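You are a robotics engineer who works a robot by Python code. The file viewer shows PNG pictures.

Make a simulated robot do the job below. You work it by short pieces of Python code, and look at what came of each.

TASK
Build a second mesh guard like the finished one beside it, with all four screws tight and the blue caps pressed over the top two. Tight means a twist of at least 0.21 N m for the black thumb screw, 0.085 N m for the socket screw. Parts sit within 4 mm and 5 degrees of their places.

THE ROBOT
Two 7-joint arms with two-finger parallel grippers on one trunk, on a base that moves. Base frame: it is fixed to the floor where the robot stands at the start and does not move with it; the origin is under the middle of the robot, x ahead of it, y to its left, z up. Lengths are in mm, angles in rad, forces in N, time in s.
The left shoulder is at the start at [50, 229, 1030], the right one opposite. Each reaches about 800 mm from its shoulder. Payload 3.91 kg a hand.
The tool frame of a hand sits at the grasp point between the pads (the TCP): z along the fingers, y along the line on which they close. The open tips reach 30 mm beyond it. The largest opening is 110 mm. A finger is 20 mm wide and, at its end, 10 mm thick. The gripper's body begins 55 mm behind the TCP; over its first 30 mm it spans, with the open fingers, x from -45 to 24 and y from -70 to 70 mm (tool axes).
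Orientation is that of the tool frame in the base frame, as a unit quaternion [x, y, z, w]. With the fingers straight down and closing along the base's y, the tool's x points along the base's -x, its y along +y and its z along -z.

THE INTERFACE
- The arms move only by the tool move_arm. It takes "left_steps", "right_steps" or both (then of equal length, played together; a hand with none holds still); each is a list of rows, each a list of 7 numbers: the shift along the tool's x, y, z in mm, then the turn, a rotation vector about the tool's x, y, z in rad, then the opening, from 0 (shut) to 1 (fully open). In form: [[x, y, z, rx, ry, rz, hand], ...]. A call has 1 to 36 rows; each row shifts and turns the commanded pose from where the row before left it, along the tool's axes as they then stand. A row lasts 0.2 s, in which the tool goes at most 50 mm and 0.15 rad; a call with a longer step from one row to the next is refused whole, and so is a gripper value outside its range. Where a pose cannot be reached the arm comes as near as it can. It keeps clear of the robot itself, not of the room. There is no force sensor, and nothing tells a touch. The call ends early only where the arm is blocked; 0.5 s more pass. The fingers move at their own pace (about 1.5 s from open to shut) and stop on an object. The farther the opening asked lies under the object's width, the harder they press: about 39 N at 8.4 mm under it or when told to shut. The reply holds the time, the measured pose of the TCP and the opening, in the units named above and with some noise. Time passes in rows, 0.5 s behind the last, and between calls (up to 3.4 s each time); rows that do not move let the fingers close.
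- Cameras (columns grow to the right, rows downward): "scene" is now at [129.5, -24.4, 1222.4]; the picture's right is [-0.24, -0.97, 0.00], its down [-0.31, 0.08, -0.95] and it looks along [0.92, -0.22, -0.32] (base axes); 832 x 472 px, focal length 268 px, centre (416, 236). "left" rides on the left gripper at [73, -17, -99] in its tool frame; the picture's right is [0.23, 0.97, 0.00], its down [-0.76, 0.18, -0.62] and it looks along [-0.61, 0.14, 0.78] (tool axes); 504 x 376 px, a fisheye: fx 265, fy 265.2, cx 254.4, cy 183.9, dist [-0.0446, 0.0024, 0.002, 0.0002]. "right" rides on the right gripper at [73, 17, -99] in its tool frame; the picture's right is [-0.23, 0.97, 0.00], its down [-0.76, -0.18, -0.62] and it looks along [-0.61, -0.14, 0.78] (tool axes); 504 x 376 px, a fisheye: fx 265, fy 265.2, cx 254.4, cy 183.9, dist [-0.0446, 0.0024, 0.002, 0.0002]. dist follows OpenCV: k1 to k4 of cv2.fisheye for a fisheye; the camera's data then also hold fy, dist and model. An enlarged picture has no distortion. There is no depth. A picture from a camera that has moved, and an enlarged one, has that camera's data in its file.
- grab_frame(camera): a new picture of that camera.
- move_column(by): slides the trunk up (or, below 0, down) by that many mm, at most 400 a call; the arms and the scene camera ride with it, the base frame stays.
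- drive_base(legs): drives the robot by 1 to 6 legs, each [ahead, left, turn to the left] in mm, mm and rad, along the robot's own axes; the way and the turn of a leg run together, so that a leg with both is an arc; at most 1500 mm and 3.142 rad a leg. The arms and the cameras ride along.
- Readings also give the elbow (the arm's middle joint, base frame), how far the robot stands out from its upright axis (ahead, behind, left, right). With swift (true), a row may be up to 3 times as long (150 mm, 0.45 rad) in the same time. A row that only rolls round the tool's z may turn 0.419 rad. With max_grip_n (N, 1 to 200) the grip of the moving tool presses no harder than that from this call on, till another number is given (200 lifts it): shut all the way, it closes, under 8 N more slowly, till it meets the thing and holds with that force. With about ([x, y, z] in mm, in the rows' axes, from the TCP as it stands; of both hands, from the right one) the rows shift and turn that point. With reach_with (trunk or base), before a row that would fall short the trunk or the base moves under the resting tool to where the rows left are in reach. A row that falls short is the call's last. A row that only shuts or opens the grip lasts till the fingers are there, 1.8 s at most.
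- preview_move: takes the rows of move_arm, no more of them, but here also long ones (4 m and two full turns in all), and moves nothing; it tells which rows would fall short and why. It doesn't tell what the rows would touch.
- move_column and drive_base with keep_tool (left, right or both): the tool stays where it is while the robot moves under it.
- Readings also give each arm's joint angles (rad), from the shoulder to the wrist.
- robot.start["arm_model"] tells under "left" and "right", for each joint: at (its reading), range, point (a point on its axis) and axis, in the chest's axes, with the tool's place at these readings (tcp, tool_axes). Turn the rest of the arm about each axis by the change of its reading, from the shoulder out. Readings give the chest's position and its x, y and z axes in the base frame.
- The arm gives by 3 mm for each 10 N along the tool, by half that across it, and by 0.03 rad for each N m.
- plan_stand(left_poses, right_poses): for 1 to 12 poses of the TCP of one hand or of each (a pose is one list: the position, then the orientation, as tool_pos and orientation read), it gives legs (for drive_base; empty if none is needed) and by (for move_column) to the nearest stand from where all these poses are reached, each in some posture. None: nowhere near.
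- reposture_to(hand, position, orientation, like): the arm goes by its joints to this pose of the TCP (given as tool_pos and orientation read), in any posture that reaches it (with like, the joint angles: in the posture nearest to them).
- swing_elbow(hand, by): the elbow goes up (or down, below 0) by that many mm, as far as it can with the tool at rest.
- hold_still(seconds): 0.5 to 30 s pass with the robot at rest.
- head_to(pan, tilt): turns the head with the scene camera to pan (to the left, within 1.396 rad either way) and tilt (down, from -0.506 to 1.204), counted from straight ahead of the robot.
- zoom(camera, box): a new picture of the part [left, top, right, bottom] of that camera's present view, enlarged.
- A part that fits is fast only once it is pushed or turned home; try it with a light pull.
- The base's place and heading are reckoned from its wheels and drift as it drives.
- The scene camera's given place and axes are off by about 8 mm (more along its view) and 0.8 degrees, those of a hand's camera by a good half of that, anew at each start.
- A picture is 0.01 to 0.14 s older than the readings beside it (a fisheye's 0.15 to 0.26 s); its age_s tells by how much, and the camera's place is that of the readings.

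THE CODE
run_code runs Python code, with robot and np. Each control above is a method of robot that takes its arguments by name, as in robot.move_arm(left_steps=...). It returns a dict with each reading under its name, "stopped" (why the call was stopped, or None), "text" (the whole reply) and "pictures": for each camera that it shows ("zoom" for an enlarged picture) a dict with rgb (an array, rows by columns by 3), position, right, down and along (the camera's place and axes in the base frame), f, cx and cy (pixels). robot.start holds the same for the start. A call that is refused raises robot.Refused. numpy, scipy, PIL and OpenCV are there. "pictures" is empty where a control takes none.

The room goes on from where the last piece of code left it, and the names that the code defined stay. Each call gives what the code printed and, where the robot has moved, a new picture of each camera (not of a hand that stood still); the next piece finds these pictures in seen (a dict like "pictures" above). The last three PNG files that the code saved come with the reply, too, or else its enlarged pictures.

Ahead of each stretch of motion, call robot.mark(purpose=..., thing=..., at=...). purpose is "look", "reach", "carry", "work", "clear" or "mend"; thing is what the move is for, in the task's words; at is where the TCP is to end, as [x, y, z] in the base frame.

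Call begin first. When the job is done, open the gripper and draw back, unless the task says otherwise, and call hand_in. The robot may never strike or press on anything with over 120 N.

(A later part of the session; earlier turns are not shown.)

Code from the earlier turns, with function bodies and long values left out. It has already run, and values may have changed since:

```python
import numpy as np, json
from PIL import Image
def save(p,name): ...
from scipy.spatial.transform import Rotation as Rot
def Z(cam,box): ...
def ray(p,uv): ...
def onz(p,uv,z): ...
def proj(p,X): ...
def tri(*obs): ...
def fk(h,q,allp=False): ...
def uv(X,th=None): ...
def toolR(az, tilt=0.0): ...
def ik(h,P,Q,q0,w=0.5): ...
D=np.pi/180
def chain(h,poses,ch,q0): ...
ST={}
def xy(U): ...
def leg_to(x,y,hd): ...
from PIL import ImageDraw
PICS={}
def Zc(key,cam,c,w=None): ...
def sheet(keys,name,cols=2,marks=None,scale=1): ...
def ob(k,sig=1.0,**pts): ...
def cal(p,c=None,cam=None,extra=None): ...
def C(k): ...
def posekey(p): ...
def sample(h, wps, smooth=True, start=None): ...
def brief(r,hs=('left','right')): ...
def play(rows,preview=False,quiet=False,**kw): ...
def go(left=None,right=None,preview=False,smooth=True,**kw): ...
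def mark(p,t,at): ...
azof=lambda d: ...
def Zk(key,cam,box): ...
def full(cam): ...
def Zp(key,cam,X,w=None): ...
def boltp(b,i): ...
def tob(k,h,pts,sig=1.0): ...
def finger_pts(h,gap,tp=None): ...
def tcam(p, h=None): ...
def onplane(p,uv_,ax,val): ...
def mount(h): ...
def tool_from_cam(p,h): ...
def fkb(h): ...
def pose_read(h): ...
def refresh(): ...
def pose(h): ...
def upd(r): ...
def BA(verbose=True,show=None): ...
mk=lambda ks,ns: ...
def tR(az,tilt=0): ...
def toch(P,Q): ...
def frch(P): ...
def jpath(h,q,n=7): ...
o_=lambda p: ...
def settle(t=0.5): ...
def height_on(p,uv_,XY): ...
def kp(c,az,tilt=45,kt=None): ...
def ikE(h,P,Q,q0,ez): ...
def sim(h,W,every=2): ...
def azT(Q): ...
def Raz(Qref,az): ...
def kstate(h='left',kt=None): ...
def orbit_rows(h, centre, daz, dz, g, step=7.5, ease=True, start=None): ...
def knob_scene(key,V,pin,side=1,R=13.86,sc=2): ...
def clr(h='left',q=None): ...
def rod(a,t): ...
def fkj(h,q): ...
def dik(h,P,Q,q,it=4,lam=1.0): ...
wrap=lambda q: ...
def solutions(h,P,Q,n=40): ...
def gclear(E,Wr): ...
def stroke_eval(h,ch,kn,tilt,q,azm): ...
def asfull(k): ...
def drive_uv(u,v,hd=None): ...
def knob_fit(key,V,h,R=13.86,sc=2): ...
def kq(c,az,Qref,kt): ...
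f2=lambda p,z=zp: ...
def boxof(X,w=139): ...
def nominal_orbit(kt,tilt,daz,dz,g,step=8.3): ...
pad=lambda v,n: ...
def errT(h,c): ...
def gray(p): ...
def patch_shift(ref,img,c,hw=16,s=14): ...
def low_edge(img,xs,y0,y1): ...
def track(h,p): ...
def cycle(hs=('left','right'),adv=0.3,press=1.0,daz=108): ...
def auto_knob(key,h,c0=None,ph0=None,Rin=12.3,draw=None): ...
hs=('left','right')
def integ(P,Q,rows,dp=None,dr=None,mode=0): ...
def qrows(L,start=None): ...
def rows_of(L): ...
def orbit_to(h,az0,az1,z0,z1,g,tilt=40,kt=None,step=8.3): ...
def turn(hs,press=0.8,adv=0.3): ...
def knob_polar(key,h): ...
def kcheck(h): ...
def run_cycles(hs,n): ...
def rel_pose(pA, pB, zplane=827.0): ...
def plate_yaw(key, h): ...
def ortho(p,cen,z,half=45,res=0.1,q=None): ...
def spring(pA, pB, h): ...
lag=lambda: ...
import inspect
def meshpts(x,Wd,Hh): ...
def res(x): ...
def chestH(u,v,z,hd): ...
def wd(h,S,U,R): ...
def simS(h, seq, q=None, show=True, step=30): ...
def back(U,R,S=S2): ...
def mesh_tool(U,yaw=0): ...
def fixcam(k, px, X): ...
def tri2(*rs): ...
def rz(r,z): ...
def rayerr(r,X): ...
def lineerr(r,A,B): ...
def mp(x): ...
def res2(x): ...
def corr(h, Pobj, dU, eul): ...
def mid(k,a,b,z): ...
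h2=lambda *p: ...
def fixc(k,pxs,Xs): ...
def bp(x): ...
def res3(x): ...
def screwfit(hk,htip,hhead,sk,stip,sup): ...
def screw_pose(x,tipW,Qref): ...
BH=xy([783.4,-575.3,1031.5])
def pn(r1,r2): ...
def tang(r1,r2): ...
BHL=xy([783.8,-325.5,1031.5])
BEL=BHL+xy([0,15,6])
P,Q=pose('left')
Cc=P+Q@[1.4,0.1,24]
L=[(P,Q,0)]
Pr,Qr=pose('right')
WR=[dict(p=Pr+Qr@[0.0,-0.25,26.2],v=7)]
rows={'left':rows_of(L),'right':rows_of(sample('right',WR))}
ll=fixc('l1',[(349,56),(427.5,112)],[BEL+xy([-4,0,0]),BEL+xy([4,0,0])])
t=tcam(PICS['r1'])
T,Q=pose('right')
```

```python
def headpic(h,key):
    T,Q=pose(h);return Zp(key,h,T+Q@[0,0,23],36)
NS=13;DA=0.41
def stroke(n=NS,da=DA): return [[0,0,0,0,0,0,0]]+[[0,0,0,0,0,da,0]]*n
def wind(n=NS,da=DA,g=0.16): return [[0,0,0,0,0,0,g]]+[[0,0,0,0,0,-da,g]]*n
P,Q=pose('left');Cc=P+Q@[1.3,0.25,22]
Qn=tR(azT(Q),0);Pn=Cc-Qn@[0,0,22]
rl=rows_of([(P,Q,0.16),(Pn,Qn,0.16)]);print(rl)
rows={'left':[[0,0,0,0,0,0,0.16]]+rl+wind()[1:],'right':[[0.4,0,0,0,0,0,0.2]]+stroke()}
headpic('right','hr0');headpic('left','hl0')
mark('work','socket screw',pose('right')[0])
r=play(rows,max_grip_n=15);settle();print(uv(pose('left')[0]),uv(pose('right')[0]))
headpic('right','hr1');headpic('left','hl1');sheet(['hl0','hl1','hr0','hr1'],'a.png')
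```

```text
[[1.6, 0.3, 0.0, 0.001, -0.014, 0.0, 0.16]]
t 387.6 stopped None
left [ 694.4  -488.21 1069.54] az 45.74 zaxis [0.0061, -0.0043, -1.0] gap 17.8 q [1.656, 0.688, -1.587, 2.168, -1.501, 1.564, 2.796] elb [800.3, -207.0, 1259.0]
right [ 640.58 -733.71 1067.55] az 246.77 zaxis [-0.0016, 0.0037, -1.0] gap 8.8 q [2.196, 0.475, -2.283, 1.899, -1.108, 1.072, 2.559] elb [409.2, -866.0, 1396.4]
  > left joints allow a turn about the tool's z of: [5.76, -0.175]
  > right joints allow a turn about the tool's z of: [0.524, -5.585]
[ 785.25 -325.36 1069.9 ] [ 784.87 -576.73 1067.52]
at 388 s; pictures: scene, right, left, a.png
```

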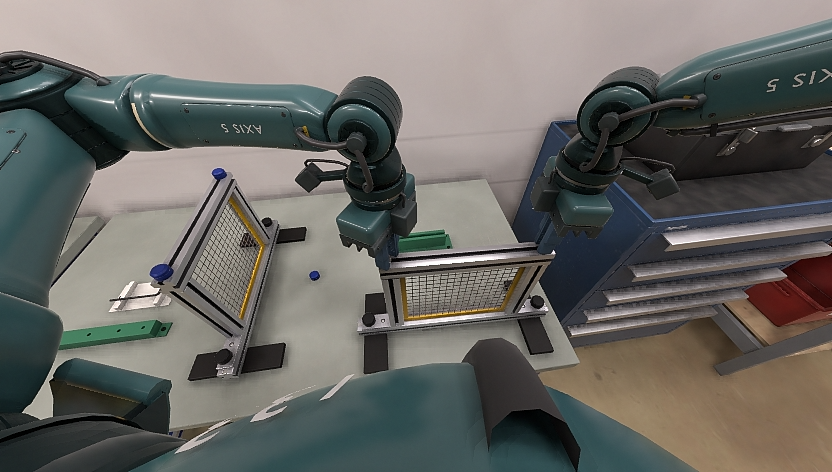

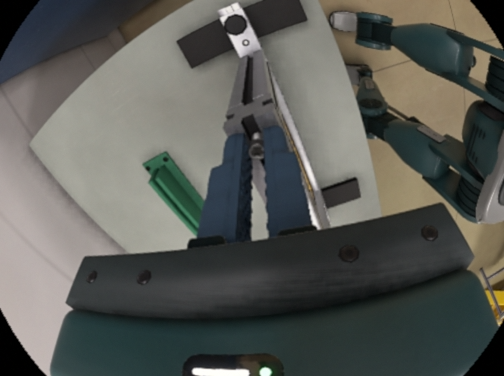

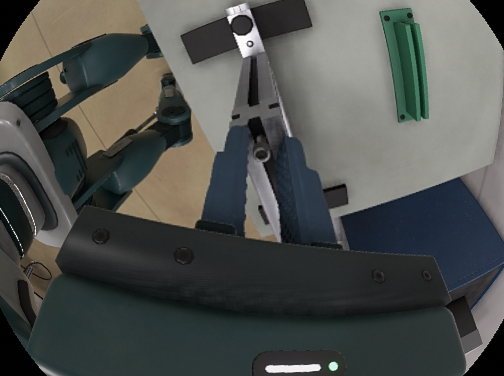

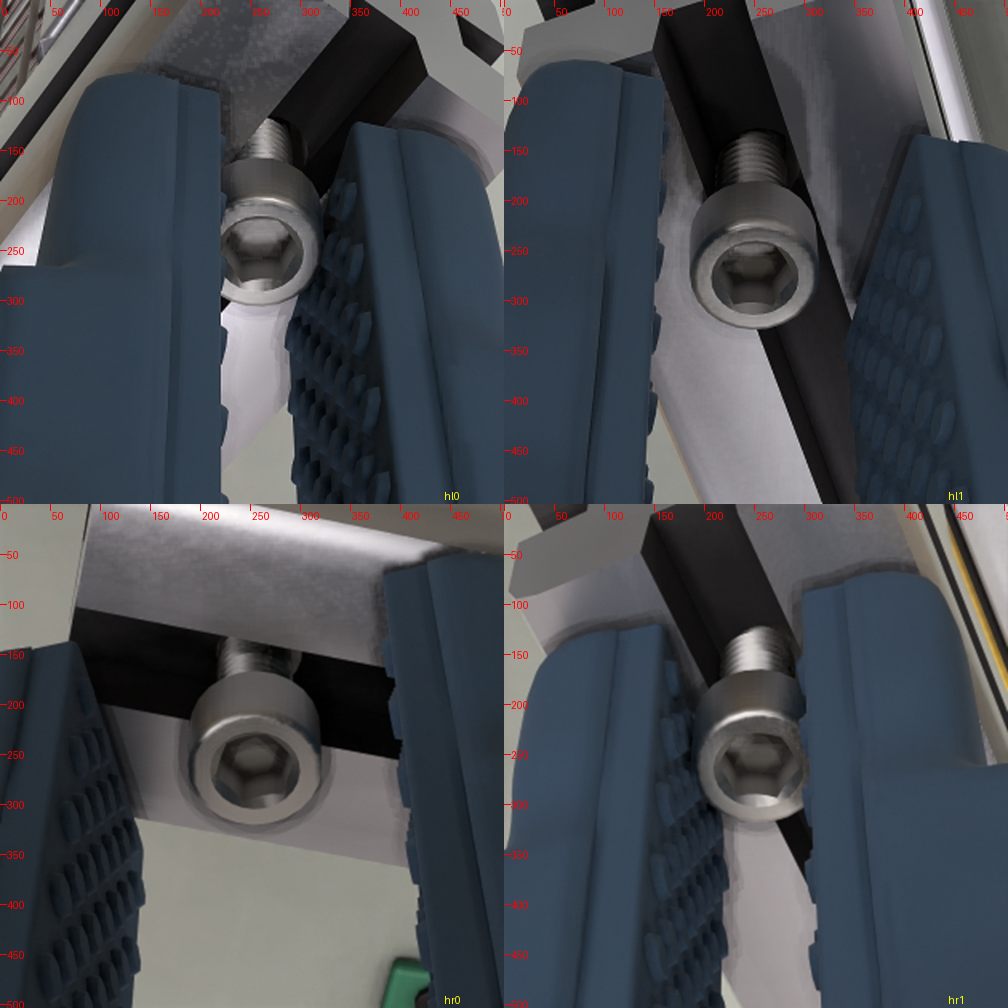

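```python
for k,px in (('hl0',(263,253)),('hl1',(250.5,277)),('hr0',(256,769-504)),('hr1',(762-504,768-504))):
    t=tcam(PICS[k]);print(k,onz(t,px,21.5))
t=tcam(PICS['hl1']);print([np.linalg.norm(onz(t,(691-504,274),z+.5)-onz(t,(818.5-504,274),z+.5)) for z in (20,21,22,23)])
```

```text
hl0 [ 1.49  0.2  21.5 ]
hl1 [-0.75 -0.2  21.5 ]
hr0 [ 0.32 -0.02 21.5 ]
hr1 [ 0.37  0.14 21.5 ]
[np.float64(9.427210388821177), np.float64(9.507034765867177), np.float64(9.586859142913175), np.float64(9.666683519959168)]
at 388 s; pictures: none, as the robot has not moved
```

```python
DA=0.419
def stroke(n=NS,da=DA): return [[0,0,0,0,0,0,0]]+[[0,0,0,0,0,da,0]]*n
def wind(n=NS,da=DA,g=0.16): return [[0,0,0,0,0,0,g]]+[[0,0,0,0,0,-da,g]]*n
rows={'left':[[-1.0,-0.2,1.7,0,0,0,0.16]]+stroke(),'right':[[0,0,0,0,0,0,0]]+wind(da=0.41)}
mark('work','socket screw',pose('left')[0])
headpic('left','hl0');headpic('right','hr0')
r=play(rows,max_grip_n=15);settle();print(uv(pose('left')[0]),uv(pose('right')[0]))
headpic('right','hr1');headpic('left','hl1');sheet(['hl0','hl1','hr0','hr1'],'a.png')
Zp('s1','scene',BHL+[0,0,-2],64);Zp('s2','scene',BH+[0,0,4],64);sheet(['s1','s2'],'b.png')
```

```text
t 392.2 stopped None
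left [ 694.87 -487.98 1067.97] az 93.32 zaxis [0.0007, 0.0006, -1.0] gap 8.8 q [1.567, 0.684, -1.513, 2.166, -1.543, 1.618, -2.653] elb [800.2, -212.2, 1241.7]
right [ 640.04 -733.86 1068.28] az 192.53 zaxis [0.0025, 0.0039, -1.0] gap 18.1 q [1.82, 0.642, -1.82, 1.902, -1.41, 1.412, -2.656] elb [399.1, -912.5, 1305.2]
  > left joints allow a turn about the tool's z of: [0.349, -5.585]
  > right joints allow a turn about the tool's z of: [5.934, -0.349]
[ 783.76 -324.5  1067.43] [ 784.7  -577.52 1067.87]
at 393 s; pictures: scene, right, left, a.png, b.png
```

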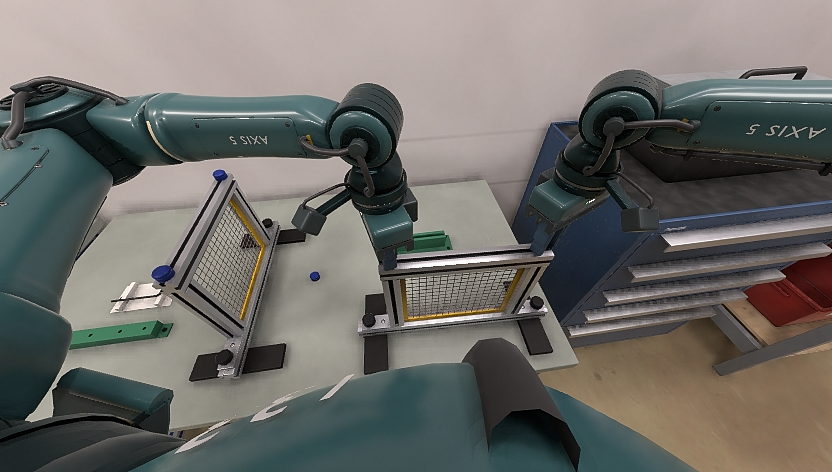

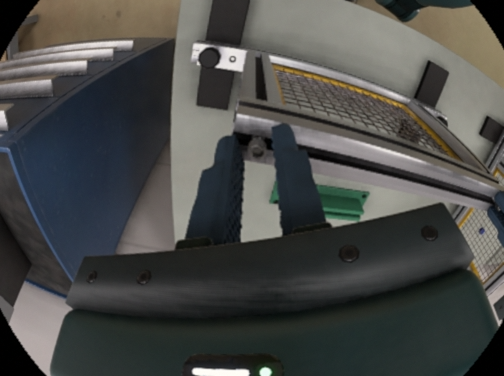

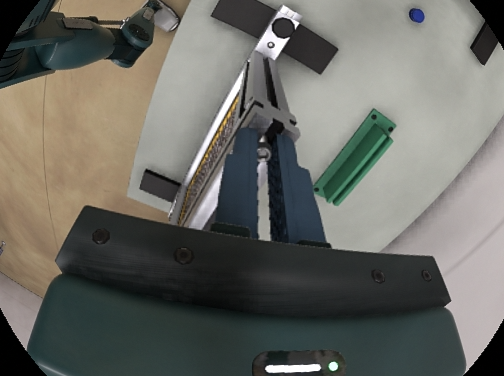

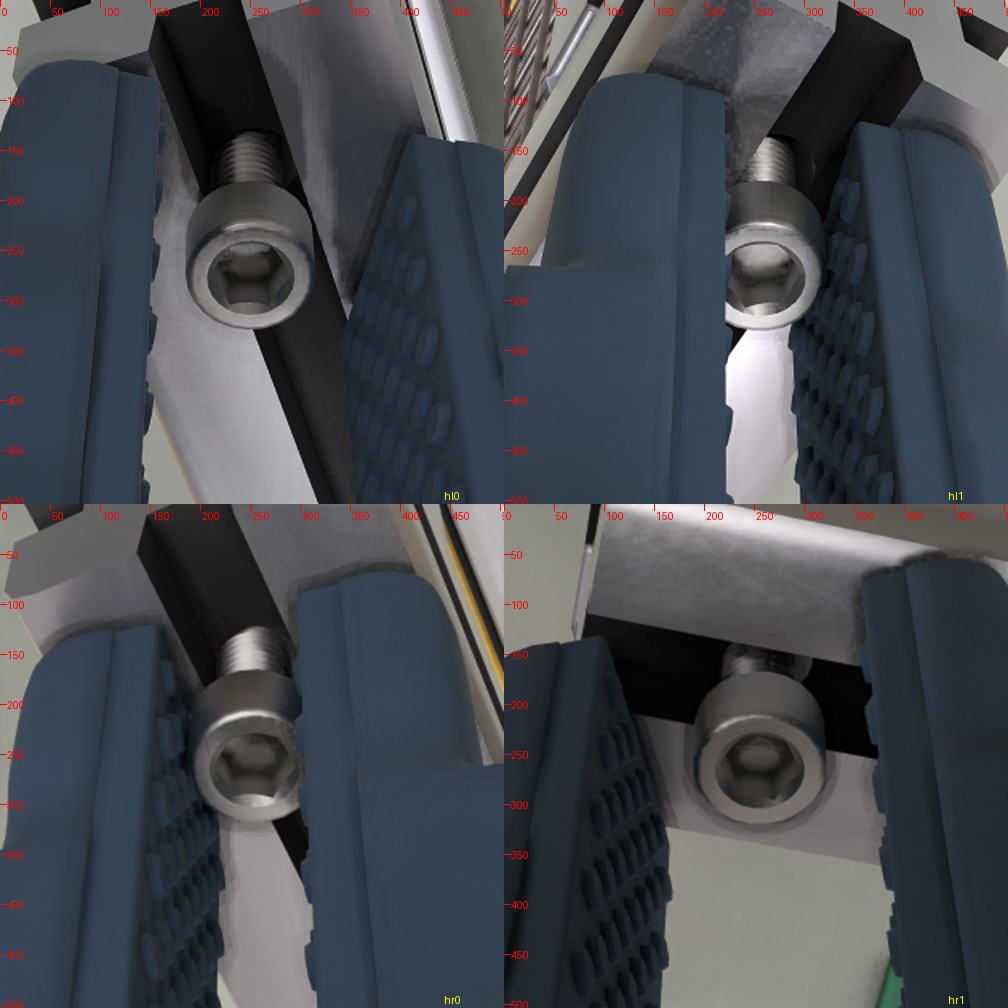

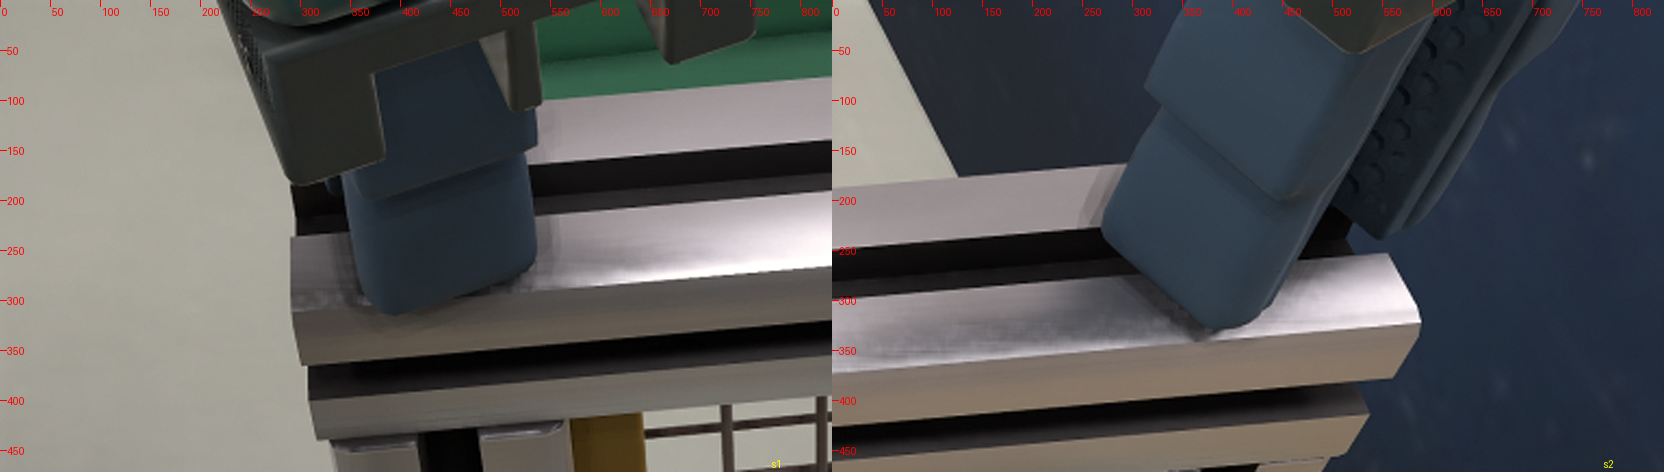

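```python
def cycle():
    mark('work','socket screws',pose('right')[0])
    return play({'right':stroke()+wind(),'left':wind()+stroke()},max_grip_n=15,quiet=True)
def headpic(h,key):
    T,Q=pose(h);return Zp(key,h,T+Q@[0,0,27],40)
headpic('left','hl0');headpic('right','hr0')
for i in (1,2):
    r=cycle();print(r['stopped'],uv(pose('left')[0]),uv(pose('right')[0]),ST['left_joint angles'],ST['right_joint angles'],ST['left_finger_gap'])
    if r['stopped']: break
    headpic('right','hr%d'%i);headpic('left','hl%d'%i)
sheet(['hl0','hl1','hl2','hr0','hr1','hr2'],'a.png',cols=3)
```

```text
None [ 782.93 -324.68 1068.16] [ 784.31 -577.15 1068.67] [1.566, 0.681, -1.51, 2.161, -1.541, 1.621, -2.655] [1.833, 0.637, -1.834, 1.901, -1.403, 1.405, -2.66] 8.6
None [ 783.12 -325.78 1068.43] [ 783.62 -577.61 1068.29] [1.566, 0.682, -1.504, 2.164, -1.541, 1.625, -2.649] [1.815, 0.641, -1.808, 1.899, -1.412, 1.426, -2.656] 8.6
at 408 s; pictures: scene, a.png
```

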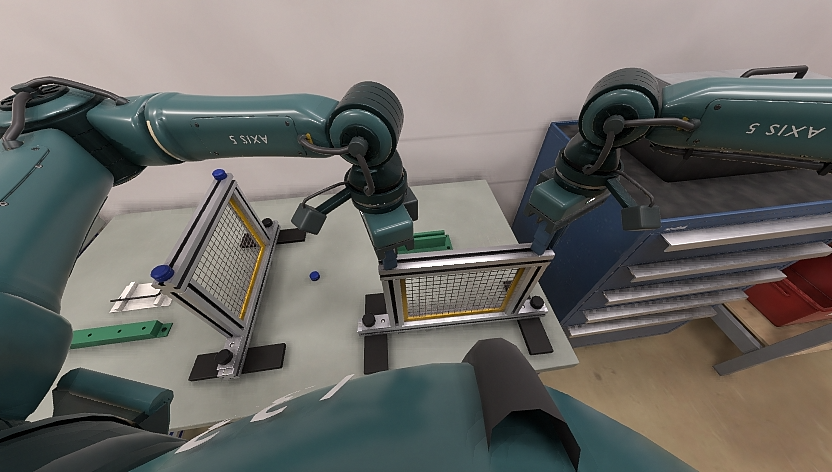

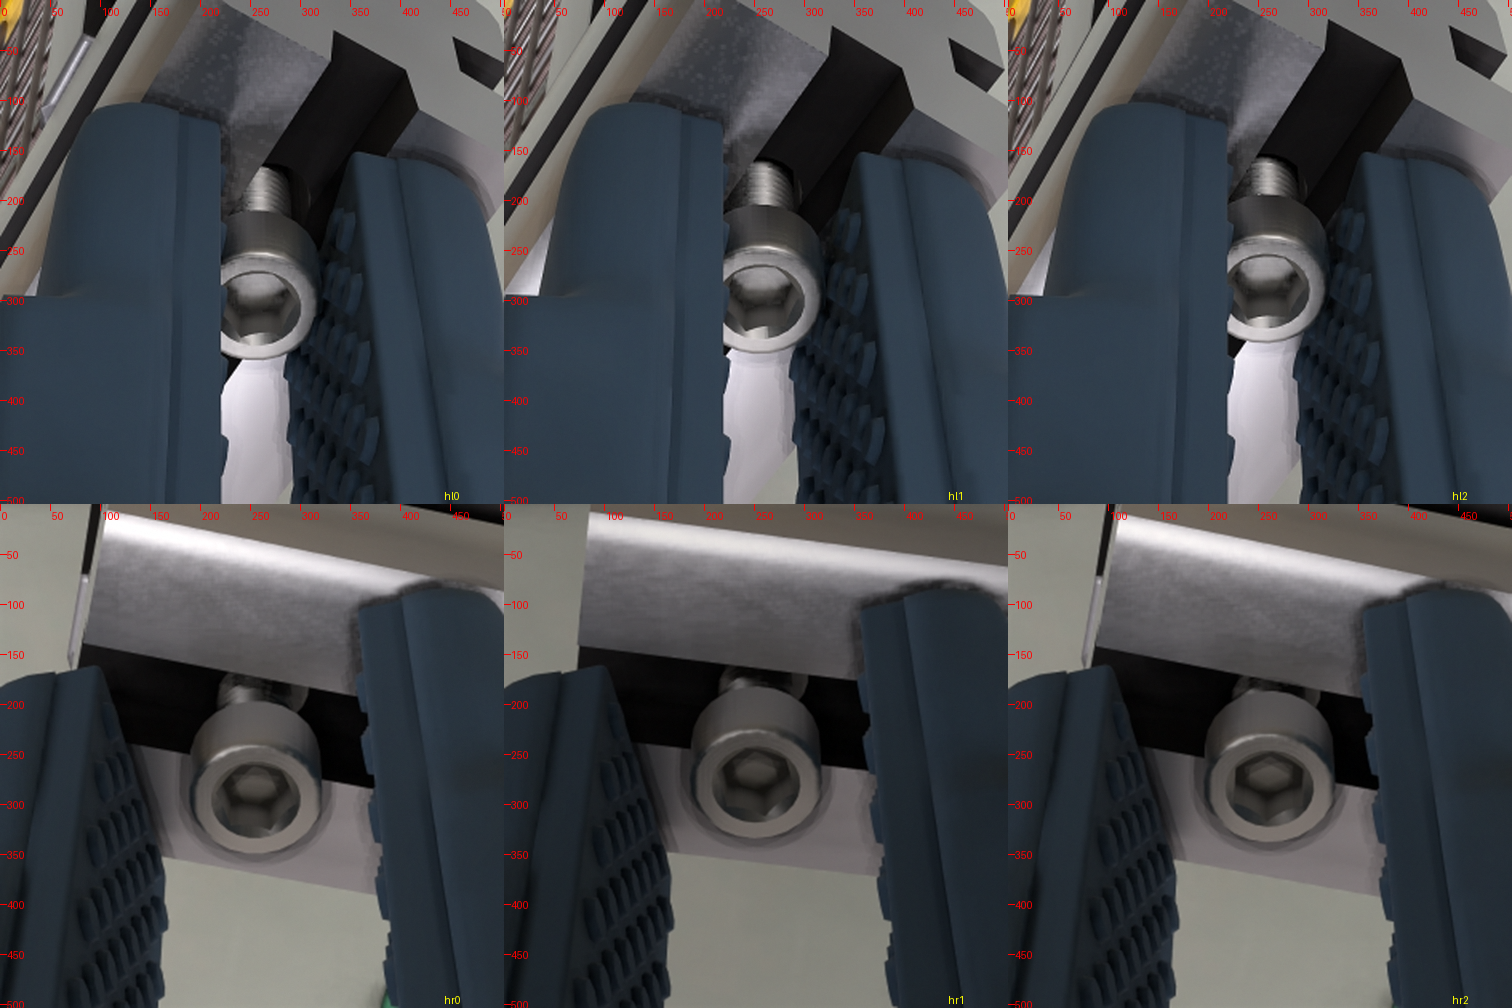

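```python
PICS['hl0']=PICS['hl2'];PICS['hr0']=PICS['hr2']
for i in (1,2):
    r=cycle();print(r['stopped'],uv(pose('left')[0]),uv(pose('right')[0]),ST['left_joint angles'],ST['right_joint angles'],ST['left_finger_gap'])
    if r['stopped']: break
    settle();headpic('right','hr%d'%i);headpic('left','hl%d'%i)
sheet(['hl0','hl1','hl2','hr0','hr1','hr2'],'a.png',cols=3)
```

```text
None [ 784.35 -327.24 1069.15] [ 785.15 -577.88 1068.49] [1.573, 0.686, -1.511, 2.164, -1.536, 1.616, -2.653] [1.833, 0.637, -1.829, 1.895, -1.398, 1.41, -2.665] 8.7
None [ 783.05 -325.91 1069.26] [ 782.66 -576.96 1068.54] [1.546, 0.684, -1.492, 2.164, -1.552, 1.628, -2.649] [1.806, 0.642, -1.806, 1.901, -1.421, 1.426, -2.653] 8.6
at 425 s; pictures: scene, a.png
```

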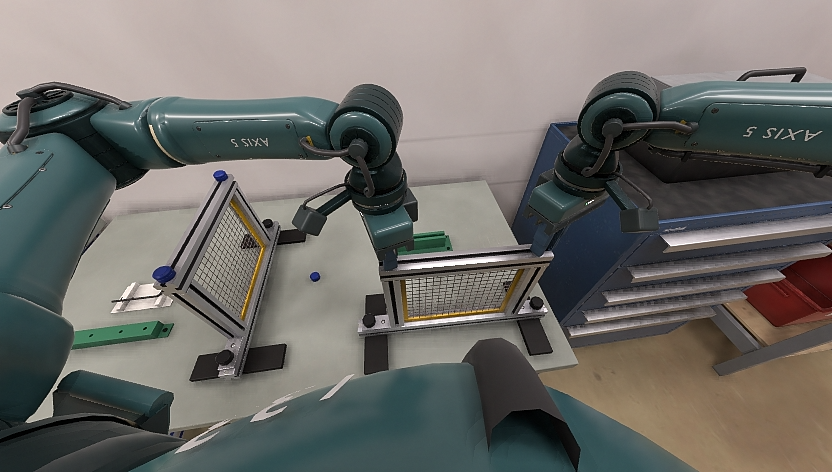

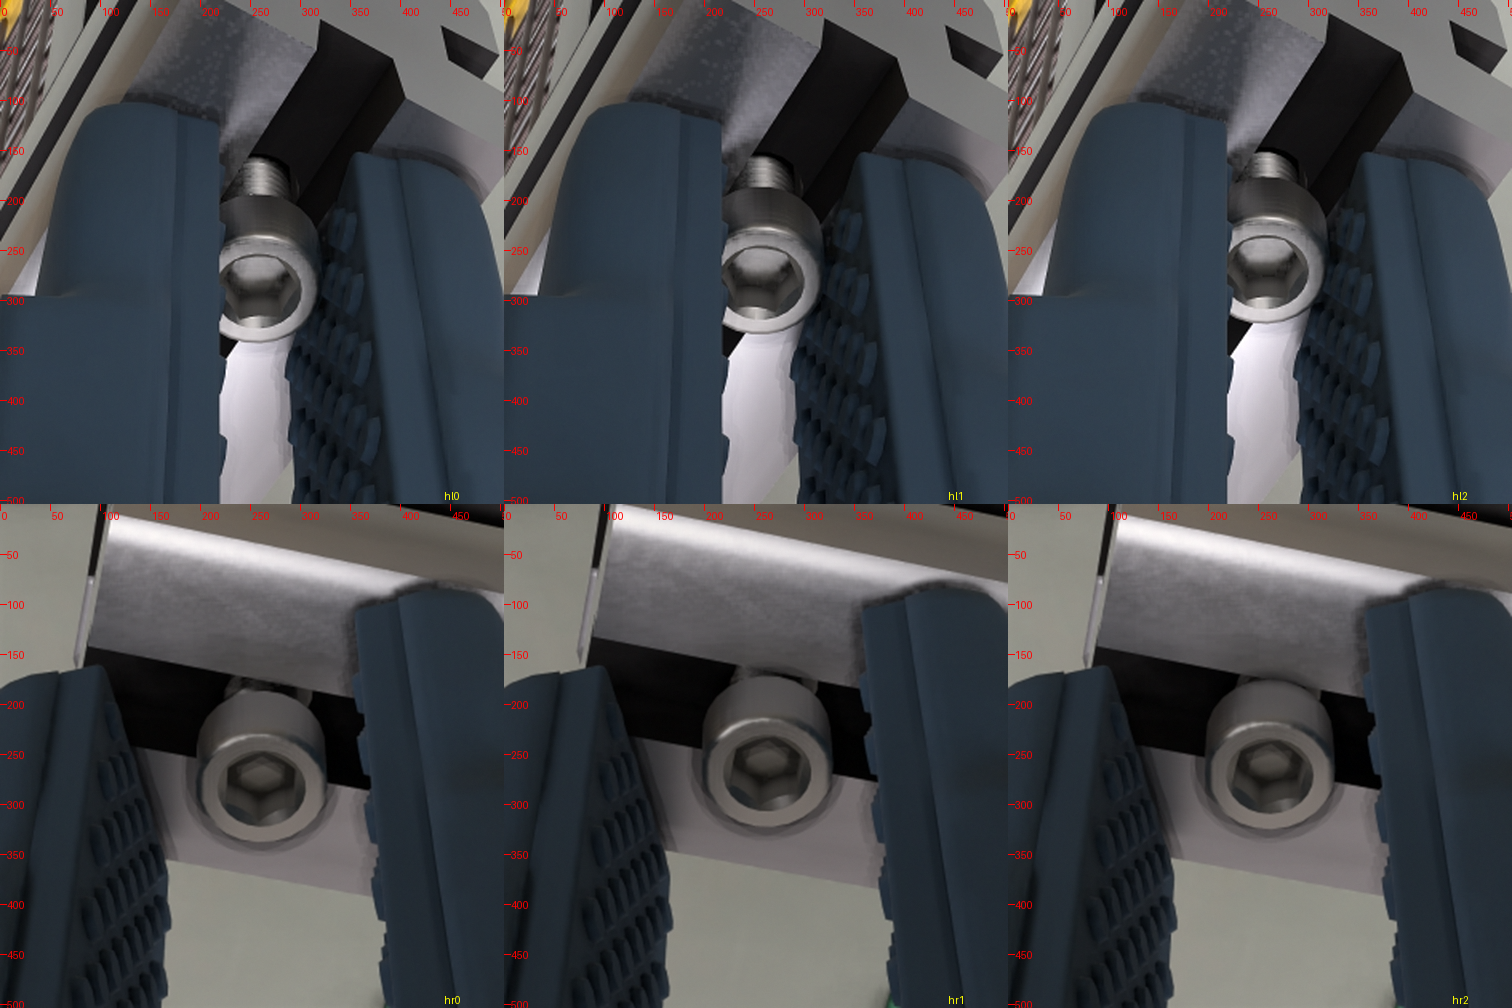

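```python
import cv2
def rect(k,c,z=25.,s=30,half=7):
    t=tcam(PICS[k]);g=(np.arange(2*half*s)-half*s+.5)/s
    # image right = tool +y, image down = tool -x
    Y,X=np.meshgrid(c[1]+g,c[0]-g);Pp=np.stack([X,Y,np.full_like(X,z)],-1)-t['position']
    w=Pp@t['along'];u=t['f']*(Pp@t['right'])/w+t['cx'];v=t['f']*(Pp@t['down'])/w+t['cy']
    return cv2.remap(PICS[k]['rgb'],u.astype(np.float32),v.astype(np.float32),cv2.INTER_CUBIC)
def headfit(k,z=25.):
    im=cv2.GaussianBlur(rect(k,(0,0),z).astype(np.float32).mean(2),(0,0),2);gy,gx=np.gradient(im)
    a=np.linspace(0,2*np.pi,90,endpoint=False);best=None
    from scipy.ndimage import map_coordinates as mc
    def sc(cx,cy,r):
        x=cx+r*np.cos(a);y=cy+r*np.sin(a);d=mc(gx,[y,x],order=1)*np.cos(a)+mc(gy,[y,x],order=1)*np.sin(a);return np.tanh(d/1.5).mean()
    for cx in range(150,271,4):
        for cy in range(130,291,4):
            for r in (96,100,104):
                v=sc(cx,cy,r)
                if best is None or v>best[0]: best=(v,cx,cy,r)
    from scipy.optimize import minimize
    o=minimize(lambda p:-sc(*p),best[1:],method='Nelder-Mead');cx,cy,r=o.x
    return np.array([-(cy-209.5)/30,(cx-209.5)/30]),r/30,-o.fun
def hexsheet(keys,name,cols=3,z=25.):
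    ims=[]
    for k in keys:
        c,r,q=headfit(k,z);print(k,c,round(r,3),round(q,2));im=Image.fromarray(rect(k,c,z,s=50,half=5));
        im=Image.fromarray(np.clip(255*(np.array(im)/255.)**0.7,0,255).astype(np.uint8));d=ImageDraw.Draw(im)
        for a in range(0,360,10):
            r0=r*50+(3 if a%30 else -2);d.line([250+r0*np.sin(a*D),250-r0*np.cos(a*D),250+(r*50+14)*np.sin(a*D),250-(r*50+14)*np.cos(a*D)],fill='red' if a%30 else 'blue')
        d.text((5,5),k,fill='yellow');ims.append(im)
    S=Image.new('RGB',(500*cols,500*(-(-len(ims)//cols))))
    for i,im in enumerate(ims): S.paste(im,((i%cols)*500,(i//cols)*500))
    S.save(name)
hexsheet(['hl0','hl1','hl2','hr0','hr1','hr2'],'a.png')
```

```text
hl0 [-1.37  0.71] 3.327 0.87
hl1 [-0.65  0.45] 3.287 0.87
hl2 [0.28 0.27] 3.245 0.85
hr0 [-1.02  0.09] 3.327 0.98
hr1 [0.27 0.5 ] 3.3 0.98
hr2 [0.05 0.35] 3.26 0.99
at 425 s; pictures: a.png
```

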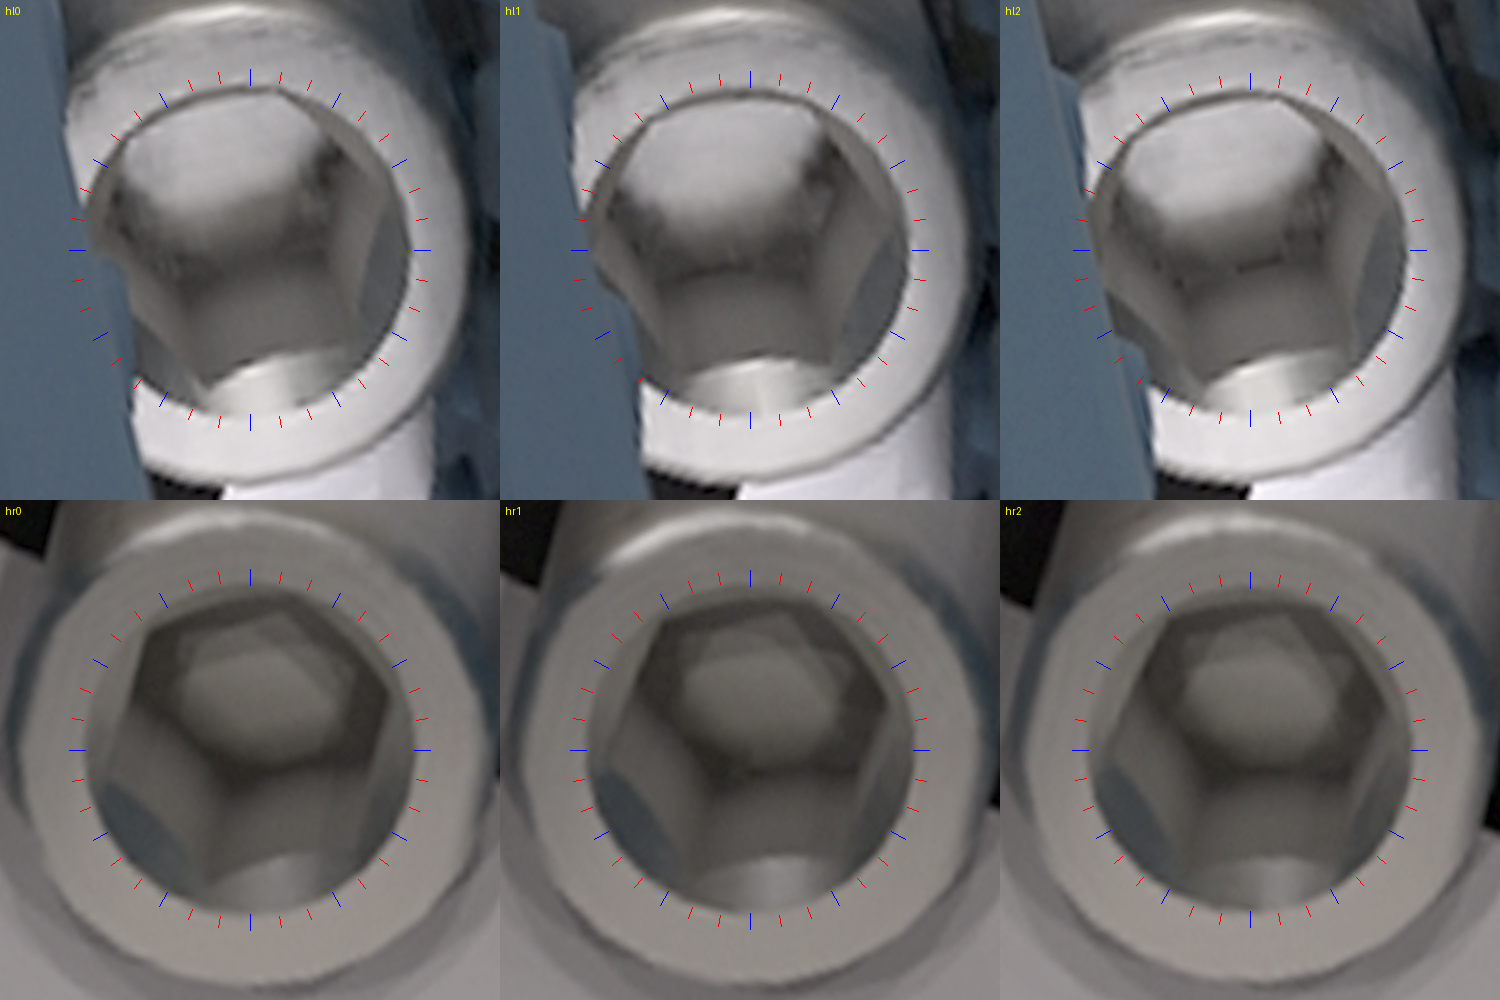

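```python
mark('work','socket screws',pose('right')[0])
r=play({'right':stroke(10),'left':wind(3)},max_grip_n=15,quiet=True);settle()
print(r['stopped'],uv(pose('left')[0]),uv(pose('right')[0]),azT(pose('left')[1]),azT(pose('right')[1]))
headpic('right','hr3');headpic('left','hl3')
hexsheet(['hl3','hr3'],'a.png',cols=2);sheet(['hl3','hr3'],'b.png')
Zp('s1','scene',BHL+[0,0,6],50);Zp('s2','scene',BH+[0,0,6],50);sheet(['s1','s2'],'c.png')
print([azT(PICS[k]['tool'][h][1]) for k,h in (('hl2','left'),('hr2','right'))])
```

```text
None [ 783.6  -327.16 1068.67] [ 784.2  -578.02 1066.99] 178.20224943838844 -35.13443510962236
hl3 [-0.62  0.75] 3.299 0.97
hr3 [-0.42  0.15] 3.041 0.55
[np.float64(106.21020111584153), np.float64(-154.9729223299231)]
at 429 s; pictures: scene, right, left, a.png, b.png, c.png
```

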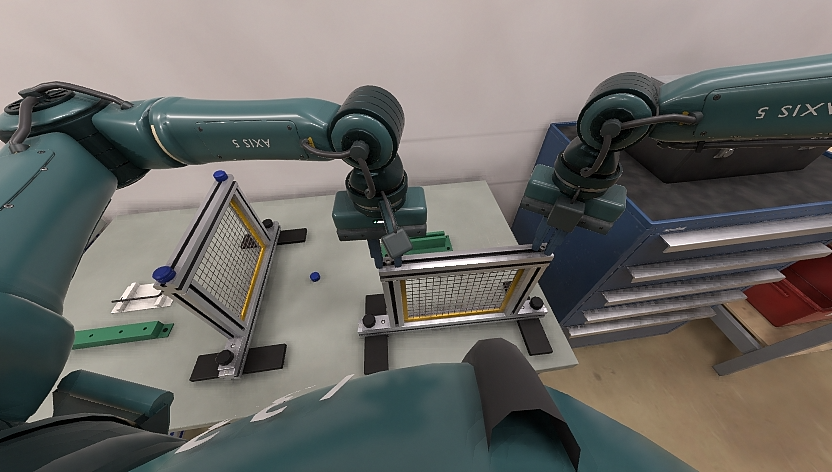

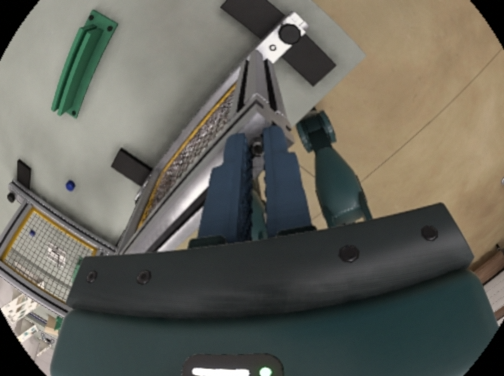

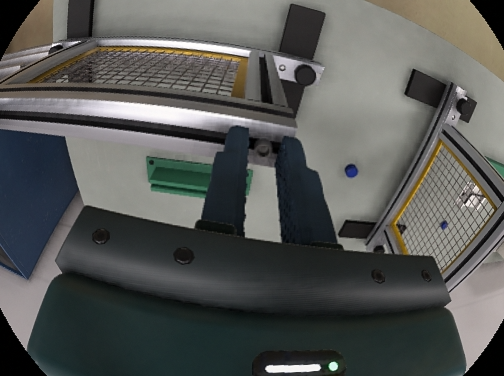

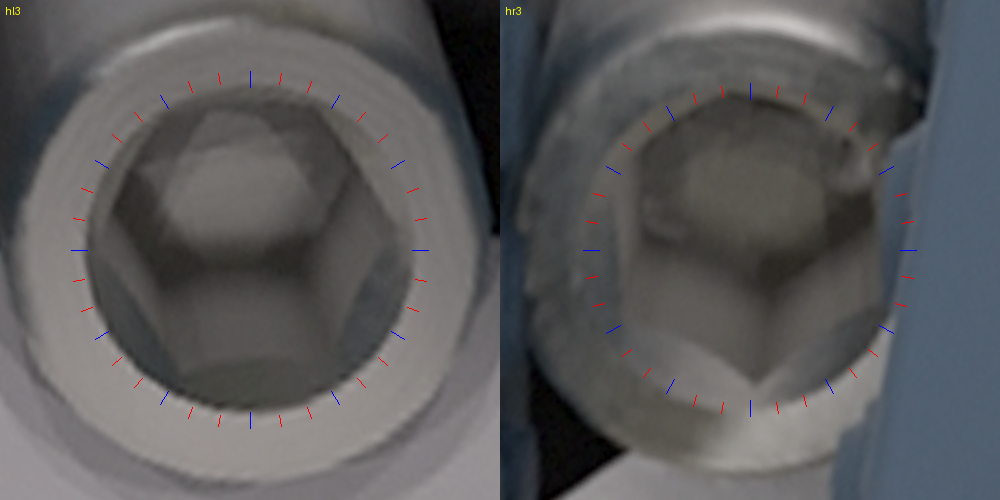

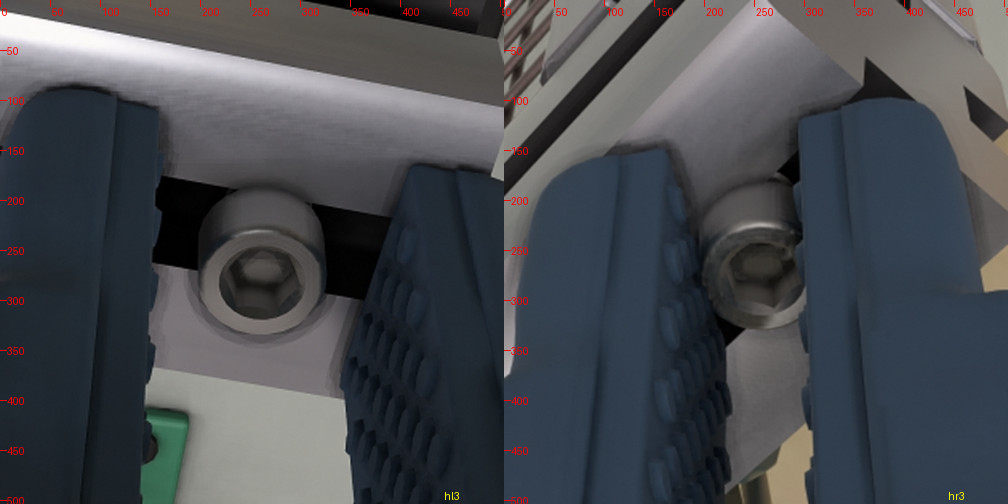

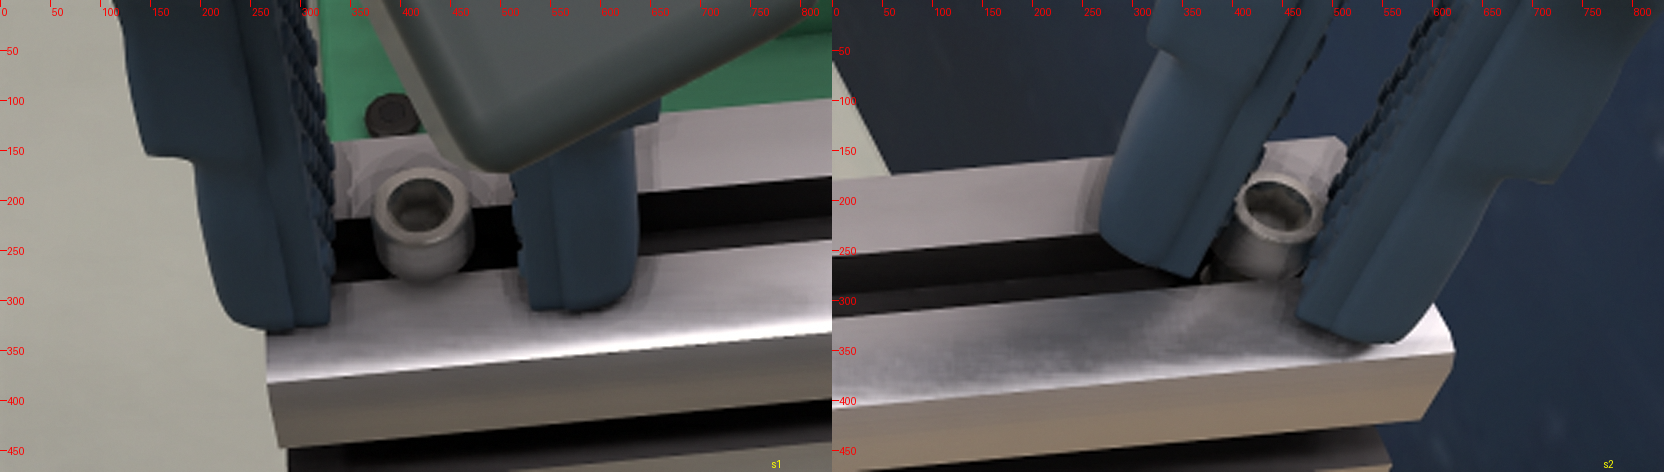

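```python
tw=[[0,0,0,0,0,0,0],[0,0,0,0,0,0,0]]+[[0,0,0,0,0,0.1,0]]*7
mark('work','socket screws',pose('left')[0])
a0={h:azT(pose(h)[1]) for h in hs};q0={h:ST[h+'_joint angles'] for h in hs}
r=play({'right':tw,'left':tw},max_grip_n=200,quiet=True)
print(r['stopped'],ST['left_finger_gap'],ST['right_finger_gap'])
def azs(n=1): return {h:round(azT(pose(h)[1])-a0[h],2) for h in hs}
print(azs())
FL={}
def farpics(tag):
    for h in hs:
        for i,X in enumerate(([784,-268,840],[784,-635,840],[1017,-392,826])):
            try: Zp('%s%s%d'%(tag,h[0],i),h,xy(X),80)
            except Exception as e: print(e)
settle();print(azs());farpics('ld')
headpic('right','hr4');headpic('left','hl4')
hexsheet(['hl3','hl4','hr3','hr4'],'a.png',cols=2)
sheet(['ldl0','ldl1','ldl2','ldr0','ldr1','ldr2'],'b.png',cols=3)
```

```text
None 8.3 8.6
{'left': np.float64(-39.9), 'right': np.float64(-40.21)}
{'left': np.float64(-39.95), 'right': np.float64(-40.15)}
hl3 [-0.62  0.75] 3.299 0.97
hl4 [-0.58  0.45] 3.25 0.73
hr3 [-0.42  0.15] 3.041 0.55
hr4 [-0.51 -0.1 ] 3.33 0.91
at 432 s; pictures: scene, right, left, a.png, b.png
```

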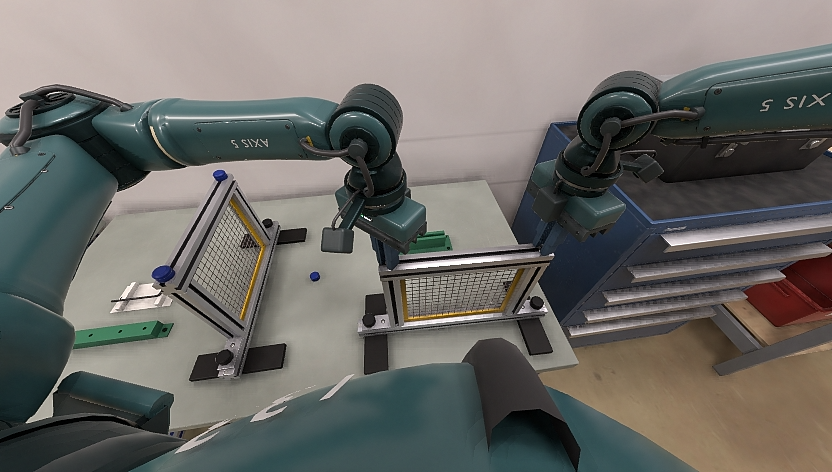

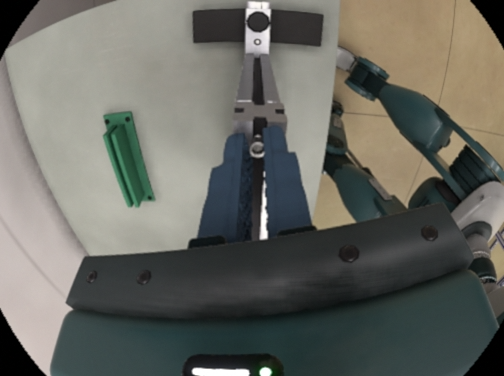

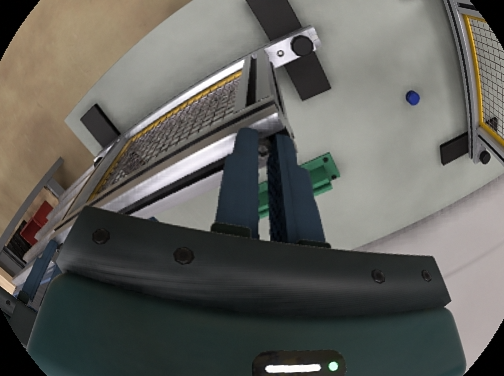

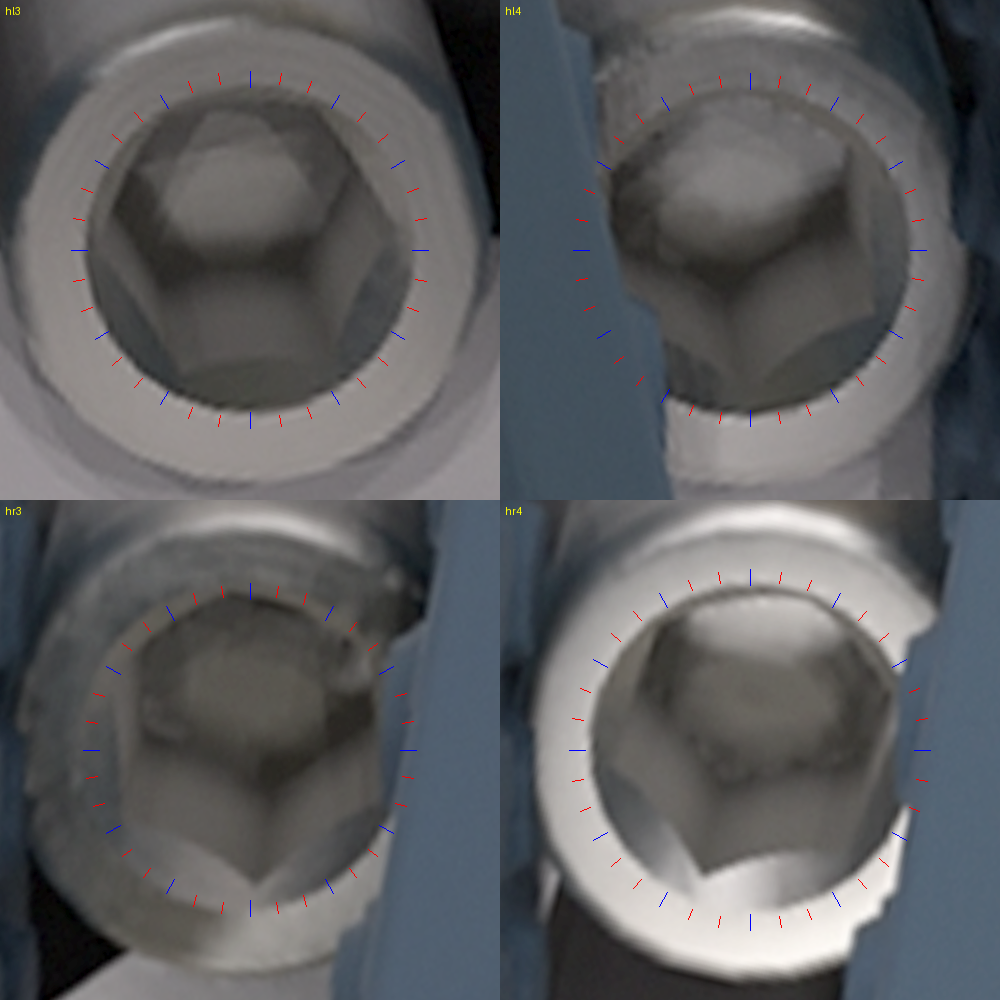

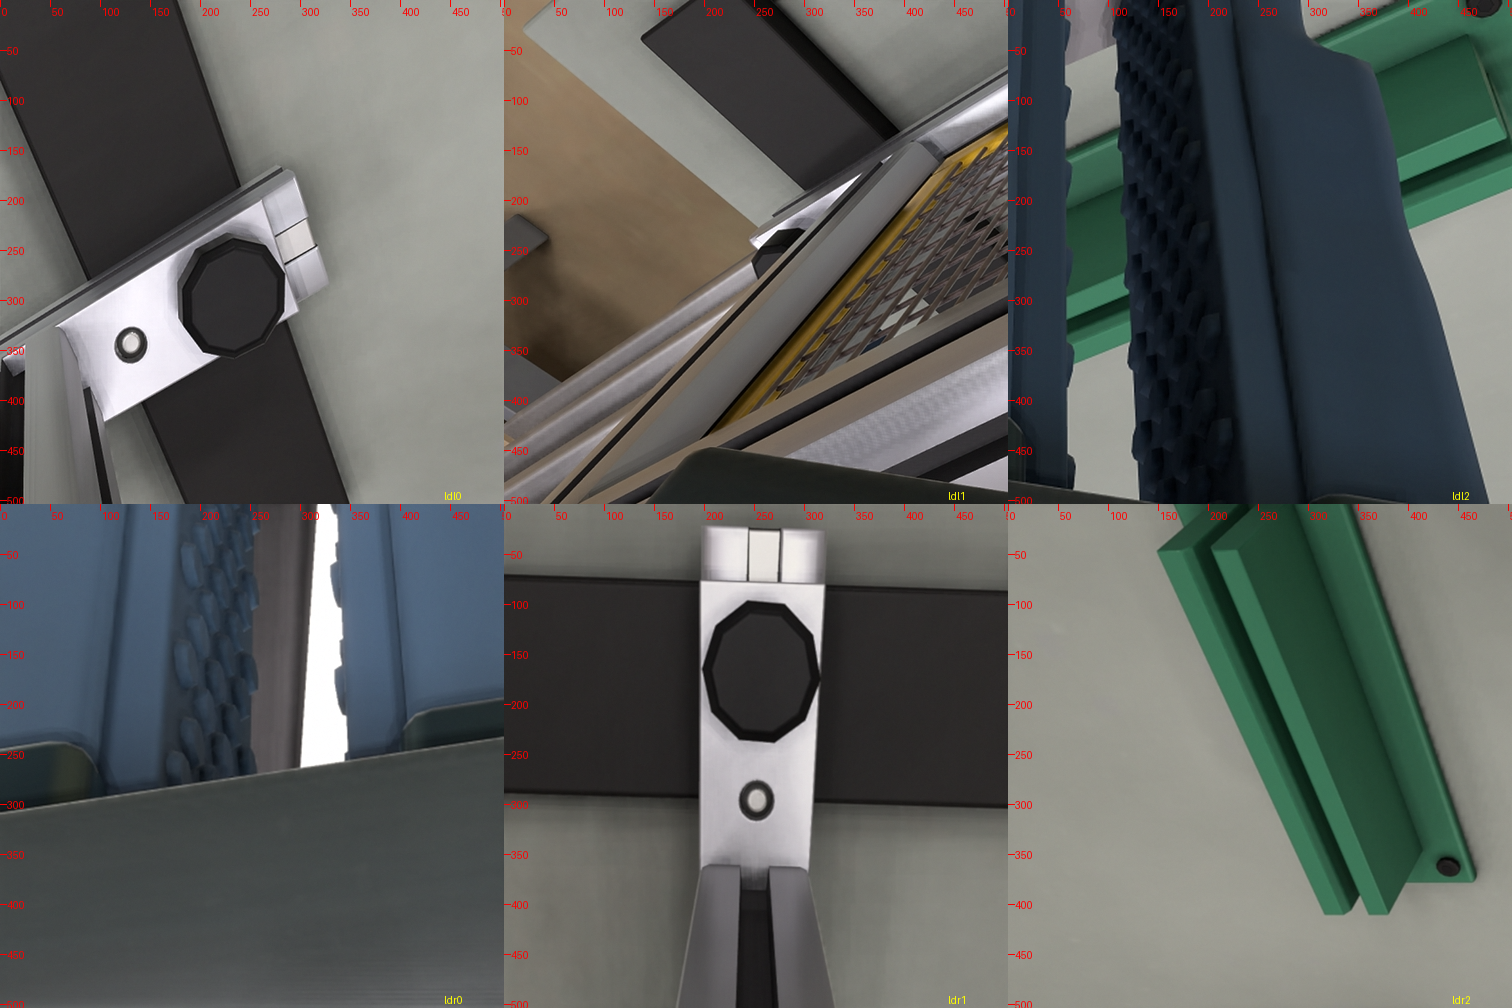

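```python
BOX={'left':[[240,0,340,100],[370,50,470,150],[60,80,160,180],[400,100,500,200],[295,130,375,210],[150,0,250,100]],
     'right':[[205,0,305,100],[80,100,180,200],[0,20,100,120],[330,30,430,130],[400,90,500,190],[320,120,400,200]]}
def snap(tag):
    for h in hs:
        for i,b in enumerate(BOX[h]): Zk('%s%s%d'%(tag,h[0],i),h,b)
snap('A');JA={h:np.array(ST[h+'_joint angles']) for h in hs}
sheet(['Al%d'%i for i in range(6)],'a.png',cols=3);sheet(['Ar%d'%i for i in range(6)],'b.png',cols=3)
```

```text
at 432 s; pictures: a.png, b.png
```

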